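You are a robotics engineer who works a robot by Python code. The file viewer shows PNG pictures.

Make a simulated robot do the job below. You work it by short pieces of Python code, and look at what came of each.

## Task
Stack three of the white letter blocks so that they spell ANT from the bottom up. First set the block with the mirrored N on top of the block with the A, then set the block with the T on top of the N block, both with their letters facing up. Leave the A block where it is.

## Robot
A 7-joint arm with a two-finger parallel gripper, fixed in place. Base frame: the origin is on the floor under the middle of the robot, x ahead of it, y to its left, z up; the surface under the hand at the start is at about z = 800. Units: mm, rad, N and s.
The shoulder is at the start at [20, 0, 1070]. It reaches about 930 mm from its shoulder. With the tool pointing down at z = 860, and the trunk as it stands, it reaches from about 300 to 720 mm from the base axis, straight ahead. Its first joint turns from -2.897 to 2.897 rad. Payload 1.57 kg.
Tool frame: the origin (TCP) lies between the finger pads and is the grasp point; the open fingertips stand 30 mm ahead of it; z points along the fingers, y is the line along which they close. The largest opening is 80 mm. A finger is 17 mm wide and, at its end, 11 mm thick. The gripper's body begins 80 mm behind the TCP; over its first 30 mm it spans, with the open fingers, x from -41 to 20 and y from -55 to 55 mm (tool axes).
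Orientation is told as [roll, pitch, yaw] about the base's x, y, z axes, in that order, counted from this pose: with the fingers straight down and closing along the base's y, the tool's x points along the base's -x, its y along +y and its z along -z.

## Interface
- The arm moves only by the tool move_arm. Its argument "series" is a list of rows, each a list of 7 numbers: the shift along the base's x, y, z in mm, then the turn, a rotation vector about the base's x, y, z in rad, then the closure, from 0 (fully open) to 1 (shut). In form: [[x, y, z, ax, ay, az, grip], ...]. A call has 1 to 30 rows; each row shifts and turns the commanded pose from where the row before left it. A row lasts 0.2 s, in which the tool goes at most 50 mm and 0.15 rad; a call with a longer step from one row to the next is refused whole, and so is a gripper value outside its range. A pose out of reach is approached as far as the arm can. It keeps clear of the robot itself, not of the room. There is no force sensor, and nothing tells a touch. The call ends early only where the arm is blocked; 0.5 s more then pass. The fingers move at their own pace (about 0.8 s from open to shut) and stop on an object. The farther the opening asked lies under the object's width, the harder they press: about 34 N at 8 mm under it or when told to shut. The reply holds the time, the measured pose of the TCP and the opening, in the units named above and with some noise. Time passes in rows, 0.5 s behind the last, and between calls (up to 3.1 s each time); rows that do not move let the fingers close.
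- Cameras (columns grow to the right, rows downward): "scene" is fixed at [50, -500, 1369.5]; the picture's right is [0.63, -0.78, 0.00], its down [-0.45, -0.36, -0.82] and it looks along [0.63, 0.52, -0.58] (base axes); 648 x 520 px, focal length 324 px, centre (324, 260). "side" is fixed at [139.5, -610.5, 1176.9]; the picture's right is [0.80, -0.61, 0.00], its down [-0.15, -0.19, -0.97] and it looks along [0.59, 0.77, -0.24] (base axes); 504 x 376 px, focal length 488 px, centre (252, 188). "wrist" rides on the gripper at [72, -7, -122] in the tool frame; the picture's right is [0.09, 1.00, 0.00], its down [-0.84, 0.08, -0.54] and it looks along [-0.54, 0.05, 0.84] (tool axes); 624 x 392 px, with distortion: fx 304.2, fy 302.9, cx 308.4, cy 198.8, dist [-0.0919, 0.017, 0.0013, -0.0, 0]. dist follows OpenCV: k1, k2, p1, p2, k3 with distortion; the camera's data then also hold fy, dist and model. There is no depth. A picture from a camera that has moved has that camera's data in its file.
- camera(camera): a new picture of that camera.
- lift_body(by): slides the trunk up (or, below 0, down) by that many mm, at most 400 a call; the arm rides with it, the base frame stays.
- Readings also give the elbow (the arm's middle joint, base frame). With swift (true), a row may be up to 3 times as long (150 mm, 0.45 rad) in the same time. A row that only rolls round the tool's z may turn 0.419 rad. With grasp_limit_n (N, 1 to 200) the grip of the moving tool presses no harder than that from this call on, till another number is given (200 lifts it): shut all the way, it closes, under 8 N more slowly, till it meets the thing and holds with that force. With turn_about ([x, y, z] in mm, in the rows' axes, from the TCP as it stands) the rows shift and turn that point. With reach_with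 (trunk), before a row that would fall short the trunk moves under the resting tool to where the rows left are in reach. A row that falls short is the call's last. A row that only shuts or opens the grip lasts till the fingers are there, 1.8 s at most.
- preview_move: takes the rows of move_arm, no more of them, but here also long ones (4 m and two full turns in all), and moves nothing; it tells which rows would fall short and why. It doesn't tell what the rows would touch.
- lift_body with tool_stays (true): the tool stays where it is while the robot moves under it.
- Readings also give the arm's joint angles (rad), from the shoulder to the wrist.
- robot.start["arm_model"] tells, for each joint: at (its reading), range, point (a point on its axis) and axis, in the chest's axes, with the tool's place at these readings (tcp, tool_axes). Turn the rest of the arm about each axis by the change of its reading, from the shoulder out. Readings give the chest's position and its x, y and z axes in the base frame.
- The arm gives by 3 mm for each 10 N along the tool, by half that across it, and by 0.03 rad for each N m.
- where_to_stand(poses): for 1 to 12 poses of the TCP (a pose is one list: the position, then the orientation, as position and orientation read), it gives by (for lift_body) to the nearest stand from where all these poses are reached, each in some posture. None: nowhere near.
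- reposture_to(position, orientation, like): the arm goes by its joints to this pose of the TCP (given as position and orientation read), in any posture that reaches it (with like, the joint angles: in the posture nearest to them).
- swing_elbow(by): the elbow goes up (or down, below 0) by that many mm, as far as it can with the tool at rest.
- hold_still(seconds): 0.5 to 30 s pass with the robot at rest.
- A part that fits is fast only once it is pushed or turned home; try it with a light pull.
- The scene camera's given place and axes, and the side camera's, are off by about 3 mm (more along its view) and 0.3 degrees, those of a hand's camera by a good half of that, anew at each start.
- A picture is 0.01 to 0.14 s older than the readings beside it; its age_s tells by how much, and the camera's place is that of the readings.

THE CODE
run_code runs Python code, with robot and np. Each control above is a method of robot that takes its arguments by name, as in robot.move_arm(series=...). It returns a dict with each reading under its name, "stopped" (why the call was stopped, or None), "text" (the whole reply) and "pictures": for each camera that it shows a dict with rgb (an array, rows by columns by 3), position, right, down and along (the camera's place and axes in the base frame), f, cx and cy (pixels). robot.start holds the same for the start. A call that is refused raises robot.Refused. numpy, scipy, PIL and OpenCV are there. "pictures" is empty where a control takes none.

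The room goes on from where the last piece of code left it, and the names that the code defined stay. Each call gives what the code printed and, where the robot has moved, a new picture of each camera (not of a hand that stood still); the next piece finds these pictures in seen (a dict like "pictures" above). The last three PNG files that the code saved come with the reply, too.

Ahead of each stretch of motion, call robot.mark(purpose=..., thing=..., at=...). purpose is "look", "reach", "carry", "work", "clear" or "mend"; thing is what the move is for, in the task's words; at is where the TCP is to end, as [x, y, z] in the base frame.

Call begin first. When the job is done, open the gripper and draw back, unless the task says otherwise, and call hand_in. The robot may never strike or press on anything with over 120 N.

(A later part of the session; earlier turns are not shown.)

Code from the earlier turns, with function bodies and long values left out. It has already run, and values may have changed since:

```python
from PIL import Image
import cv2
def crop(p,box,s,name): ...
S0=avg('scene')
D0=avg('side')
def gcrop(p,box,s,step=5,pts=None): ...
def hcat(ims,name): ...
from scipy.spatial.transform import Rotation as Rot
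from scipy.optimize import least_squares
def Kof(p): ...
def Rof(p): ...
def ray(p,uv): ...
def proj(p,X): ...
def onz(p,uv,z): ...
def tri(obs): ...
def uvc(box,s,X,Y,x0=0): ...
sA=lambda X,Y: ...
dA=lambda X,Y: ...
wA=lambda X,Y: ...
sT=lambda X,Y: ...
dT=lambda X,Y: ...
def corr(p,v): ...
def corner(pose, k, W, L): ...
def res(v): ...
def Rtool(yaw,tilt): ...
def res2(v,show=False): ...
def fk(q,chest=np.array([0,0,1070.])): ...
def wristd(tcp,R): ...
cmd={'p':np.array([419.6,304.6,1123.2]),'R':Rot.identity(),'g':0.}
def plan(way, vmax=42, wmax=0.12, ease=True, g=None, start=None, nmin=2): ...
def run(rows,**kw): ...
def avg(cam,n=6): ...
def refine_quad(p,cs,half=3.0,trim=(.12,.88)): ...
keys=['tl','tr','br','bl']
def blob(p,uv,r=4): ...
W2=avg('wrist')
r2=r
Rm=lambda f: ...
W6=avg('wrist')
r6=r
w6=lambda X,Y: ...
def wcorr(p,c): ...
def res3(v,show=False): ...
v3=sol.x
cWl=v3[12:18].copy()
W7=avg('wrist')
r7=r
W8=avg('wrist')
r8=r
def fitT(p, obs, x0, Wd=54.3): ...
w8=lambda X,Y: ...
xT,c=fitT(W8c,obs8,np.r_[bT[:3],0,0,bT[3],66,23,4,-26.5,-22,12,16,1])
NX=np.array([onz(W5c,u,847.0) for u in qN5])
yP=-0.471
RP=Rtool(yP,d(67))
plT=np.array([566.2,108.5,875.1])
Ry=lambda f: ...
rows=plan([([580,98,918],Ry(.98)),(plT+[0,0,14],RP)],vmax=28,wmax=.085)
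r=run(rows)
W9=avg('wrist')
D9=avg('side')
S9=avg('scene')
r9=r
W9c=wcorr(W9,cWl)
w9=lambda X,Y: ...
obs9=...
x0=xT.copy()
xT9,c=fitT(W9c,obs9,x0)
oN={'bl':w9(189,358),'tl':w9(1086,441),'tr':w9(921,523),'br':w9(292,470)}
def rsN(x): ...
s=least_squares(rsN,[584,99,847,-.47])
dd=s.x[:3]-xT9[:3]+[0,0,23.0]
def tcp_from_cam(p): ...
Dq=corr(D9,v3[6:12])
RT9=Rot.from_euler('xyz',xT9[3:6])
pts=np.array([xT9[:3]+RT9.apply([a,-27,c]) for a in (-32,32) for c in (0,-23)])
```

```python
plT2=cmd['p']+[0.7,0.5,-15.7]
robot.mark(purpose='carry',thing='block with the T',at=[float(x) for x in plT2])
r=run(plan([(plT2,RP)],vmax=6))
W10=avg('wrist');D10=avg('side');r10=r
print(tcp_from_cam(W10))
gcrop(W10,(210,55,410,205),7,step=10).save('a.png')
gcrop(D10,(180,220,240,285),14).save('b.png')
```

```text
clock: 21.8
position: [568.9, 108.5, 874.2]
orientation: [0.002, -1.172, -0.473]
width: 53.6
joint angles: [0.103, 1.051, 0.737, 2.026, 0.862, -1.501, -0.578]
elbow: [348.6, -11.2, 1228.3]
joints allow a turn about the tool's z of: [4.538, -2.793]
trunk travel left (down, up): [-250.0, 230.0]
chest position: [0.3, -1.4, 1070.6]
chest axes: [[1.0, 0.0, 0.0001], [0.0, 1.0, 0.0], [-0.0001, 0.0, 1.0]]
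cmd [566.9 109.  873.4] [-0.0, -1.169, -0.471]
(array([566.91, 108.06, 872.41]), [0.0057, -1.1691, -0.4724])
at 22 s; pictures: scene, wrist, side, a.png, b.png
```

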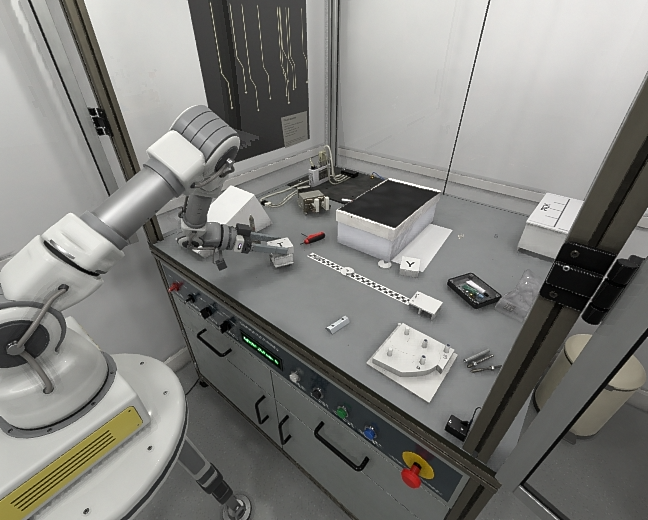

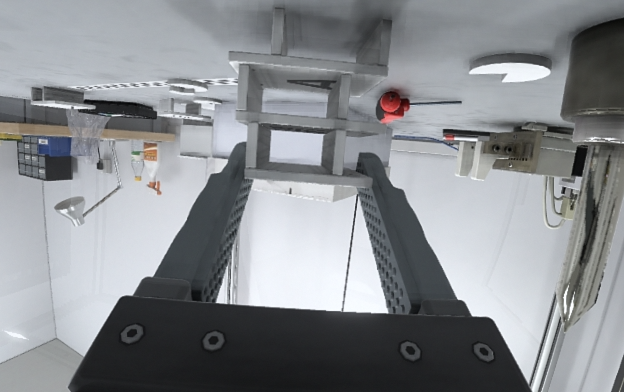

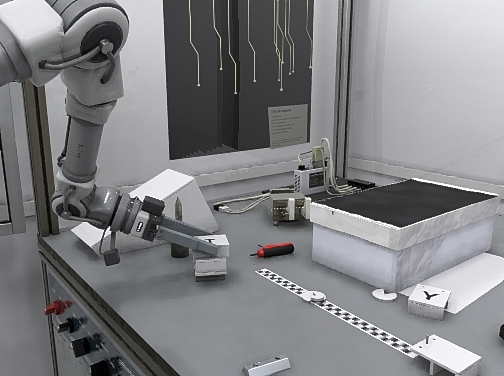

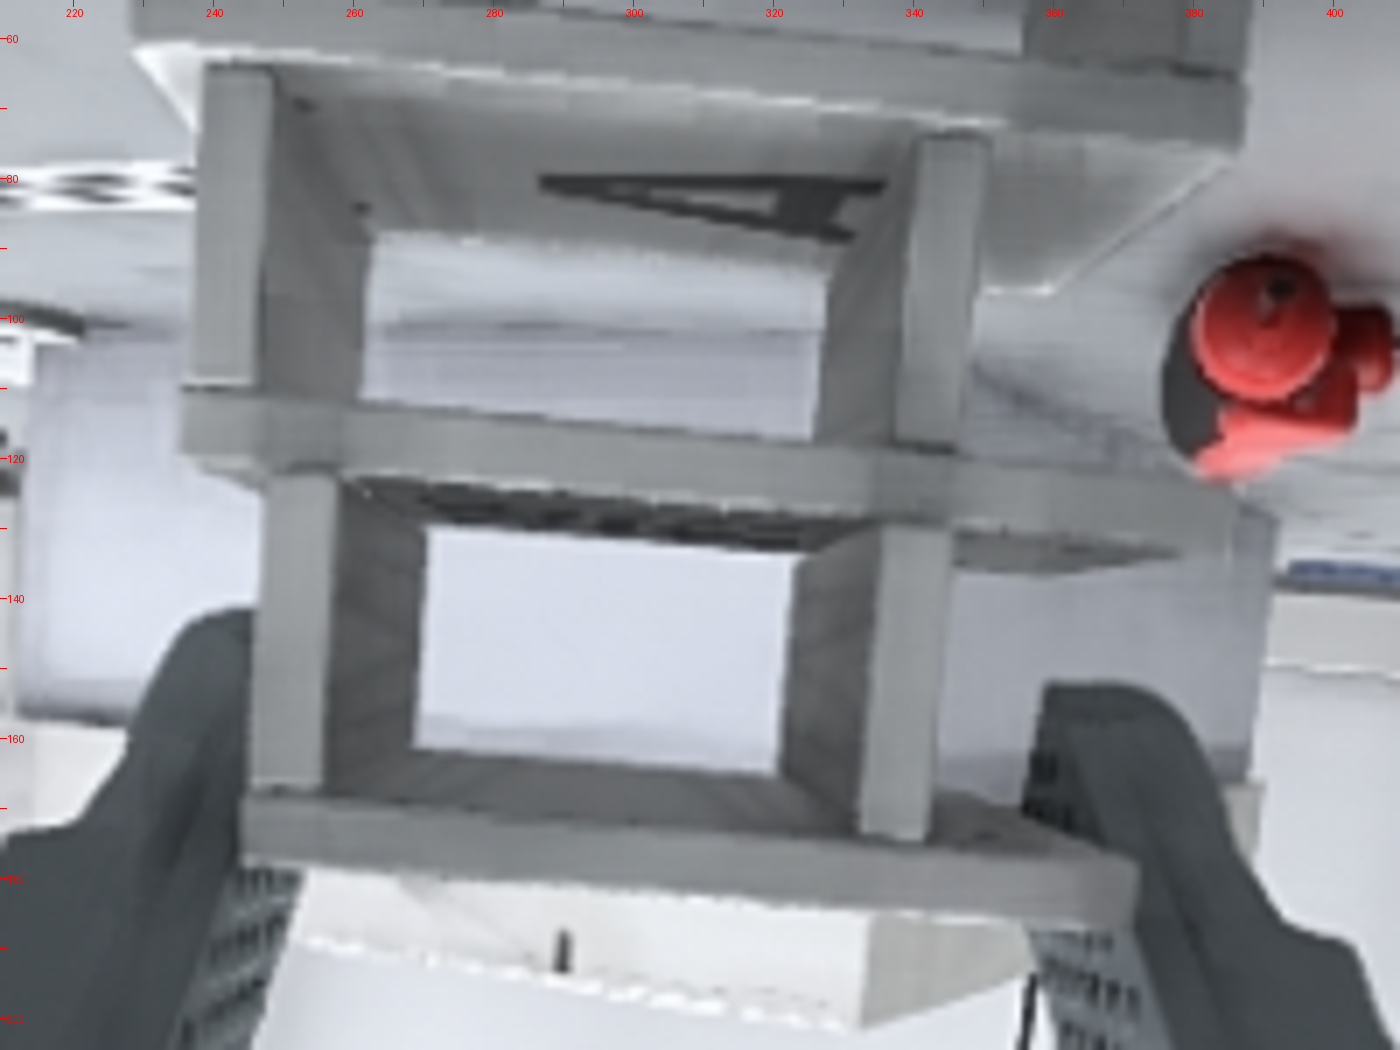

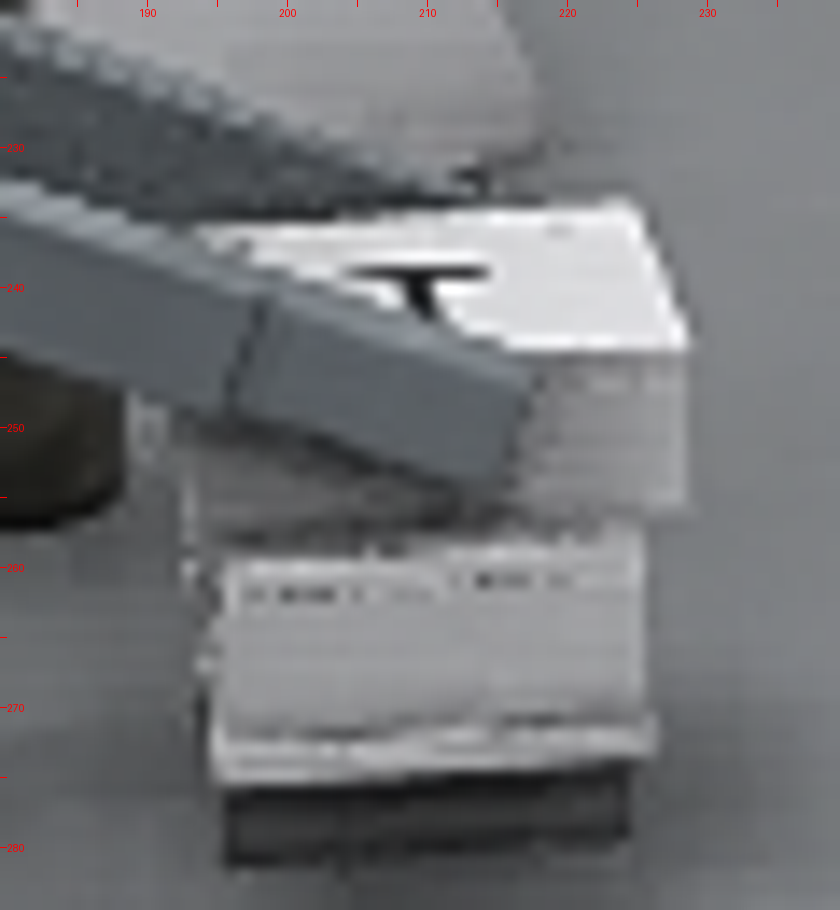

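```python
hP=np.array([np.cos(yP),np.sin(yP),0])
end=cmd['p']-45*hP+[0,0,115]
st={'p':cmd['p'].copy(),'R':cmd['R'],'g':0.}
rows=[[0,0,0,0,0,0,0.]]+plan([(cmd['p']-12*hP+[0,0,35],RP),(end,RP)],vmax=30,start=st)
print(robot.preview_move(series=rows)['text'])
robot.mark(purpose='clear',thing='block with the T',at=[float(x) for x in end])
r=run(rows)
W11=avg('wrist');D11=avg('side');S11=avg('scene')
A0=np.array([corner(v3[24:28],k,v3[28],v3[29]) for k in keys])
hcat([gcrop(D11,(175,220,245,295),10,pts=proj(corr(D11,v3[6:12]),A0)),gcrop(S11,(255,225,305,275),14,pts=proj(corr(S11,v3[:6]),A0))],'a.png')
df=np.abs(S11['rgb'].astype(int)-S0['rgb']).max(2);dg=np.abs(D11['rgb'].astype(int)-D0['rgb']).max(2)
hcat([Image.fromarray(np.clip(df*3,0,255).astype(np.uint8)),Image.fromarray(np.clip(dg*3,0,255).astype(np.uint8))],'b.png')
```

```text
every row is in reach
clock: 24.0
position: [526.4, 128.0, 989.2]
orientation: [0.004, -1.171, -0.473]
width: 79.9
joint angles: [0.162, 0.759, 0.935, 2.161, 1.11, -1.489, -0.682]
elbow: [283.9, -15.0, 1318.0]
joints allow a turn about the tool's z of: [4.014, -2.443]
trunk travel left (down, up): [-250.0, 230.0]
chest position: [0.3, -1.4, 1070.4]
chest axes: [[1.0, 0.0, 0.0002], [0.0, 1.0, 0.0], [-0.0002, 0.0, 1.0]]
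cmd [526.8  129.42 988.4 ] [0.0, -1.169, -0.471]
at 24 s; pictures: scene, wrist, side, a.png, b.png
```

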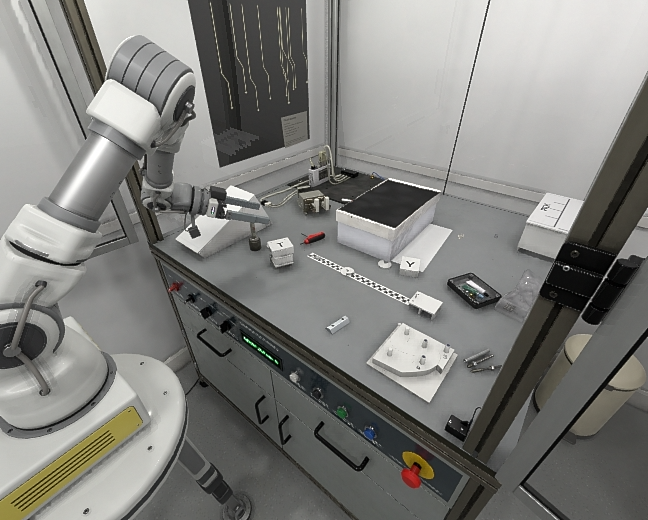

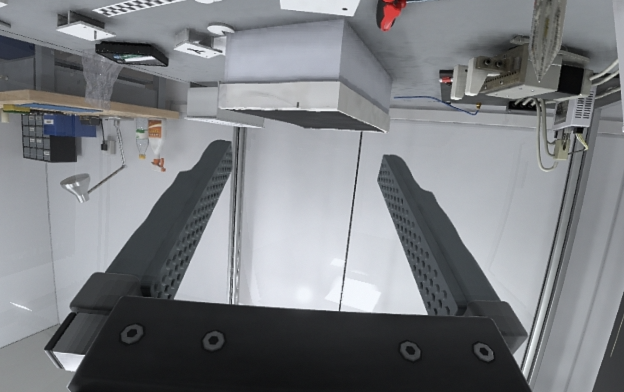

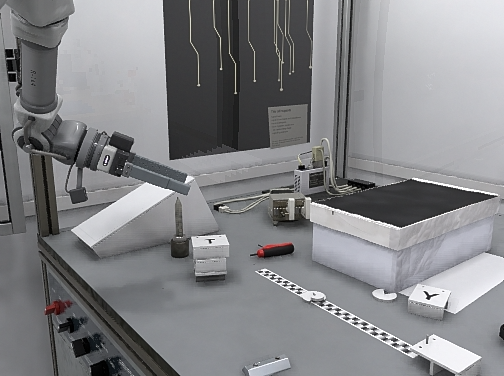

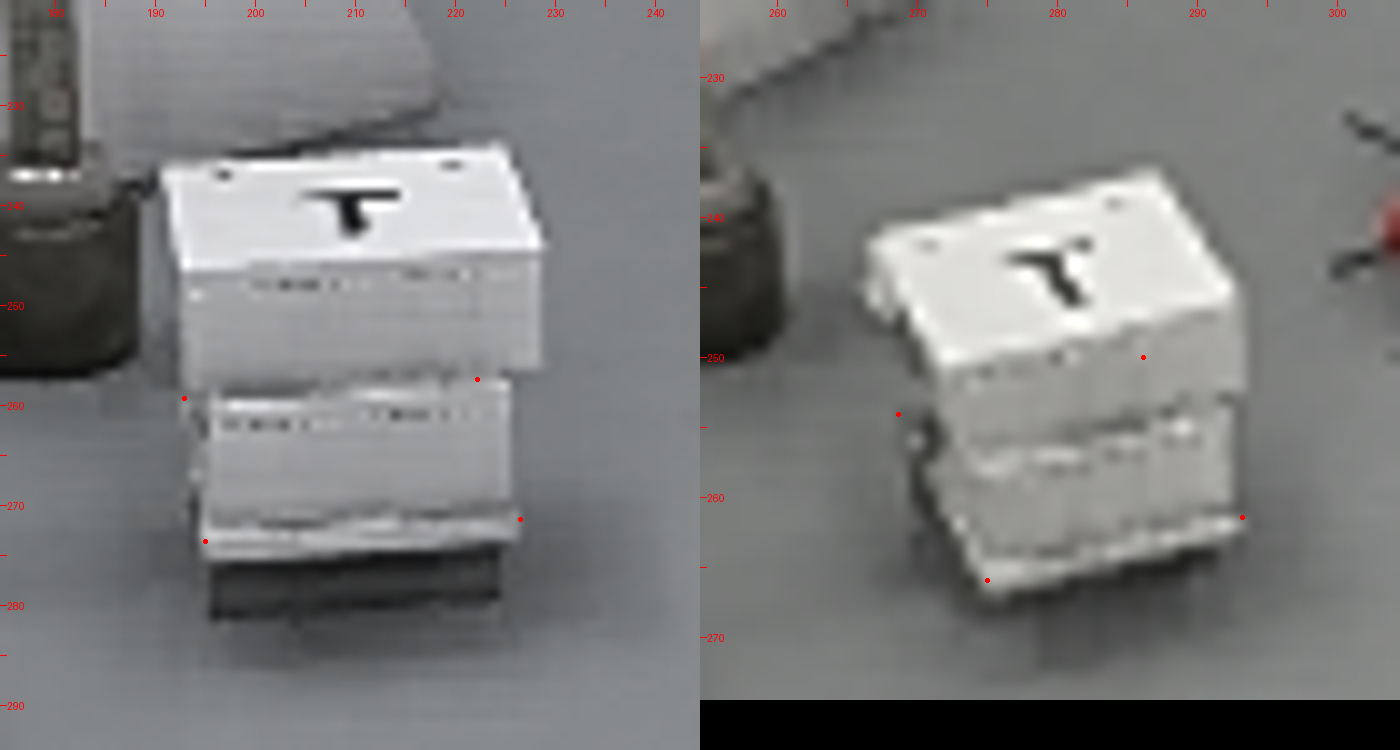

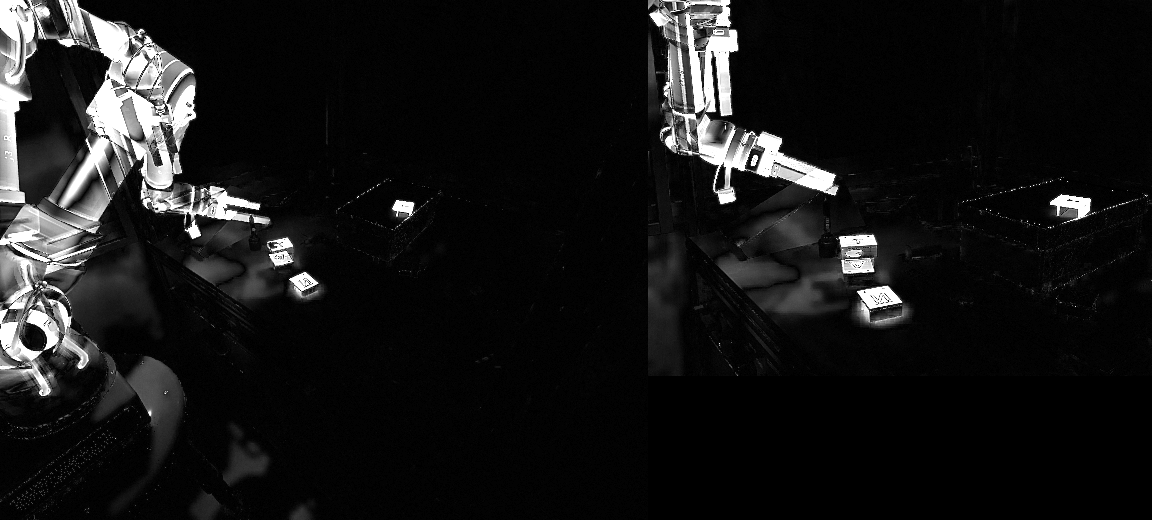

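```python
def shift(a,b,box):
    f=lambda p:cv2.GaussianBlur(p['rgb'].astype(np.float32).mean(2),(0,0),1.2)[box[1]:box[3],box[0]:box[2]]
    return cv2.findTransformECC(f(a),f(b),np.eye(2,3,dtype=np.float32),cv2.MOTION_TRANSLATION)[1][:,2]
print('box near corner',shift(D0,D11,(380,220,420,262)),'box left',shift(D0,D11,(305,195,345,265)),'scene',shift(S0,S11,(330,200,360,245)))
print('A lower part',shift(D0,D11,(190,274,230,284)))
```

```text
box near corner [-0.22 -0.22] box left [-0.04 -0.07] scene [-0.03 -0.06]
A lower part [-0.18 -0.04]
at 24 s; pictures: none, as the robot has not moved
```

Request:
hand_in()

```text
Handed in.
```

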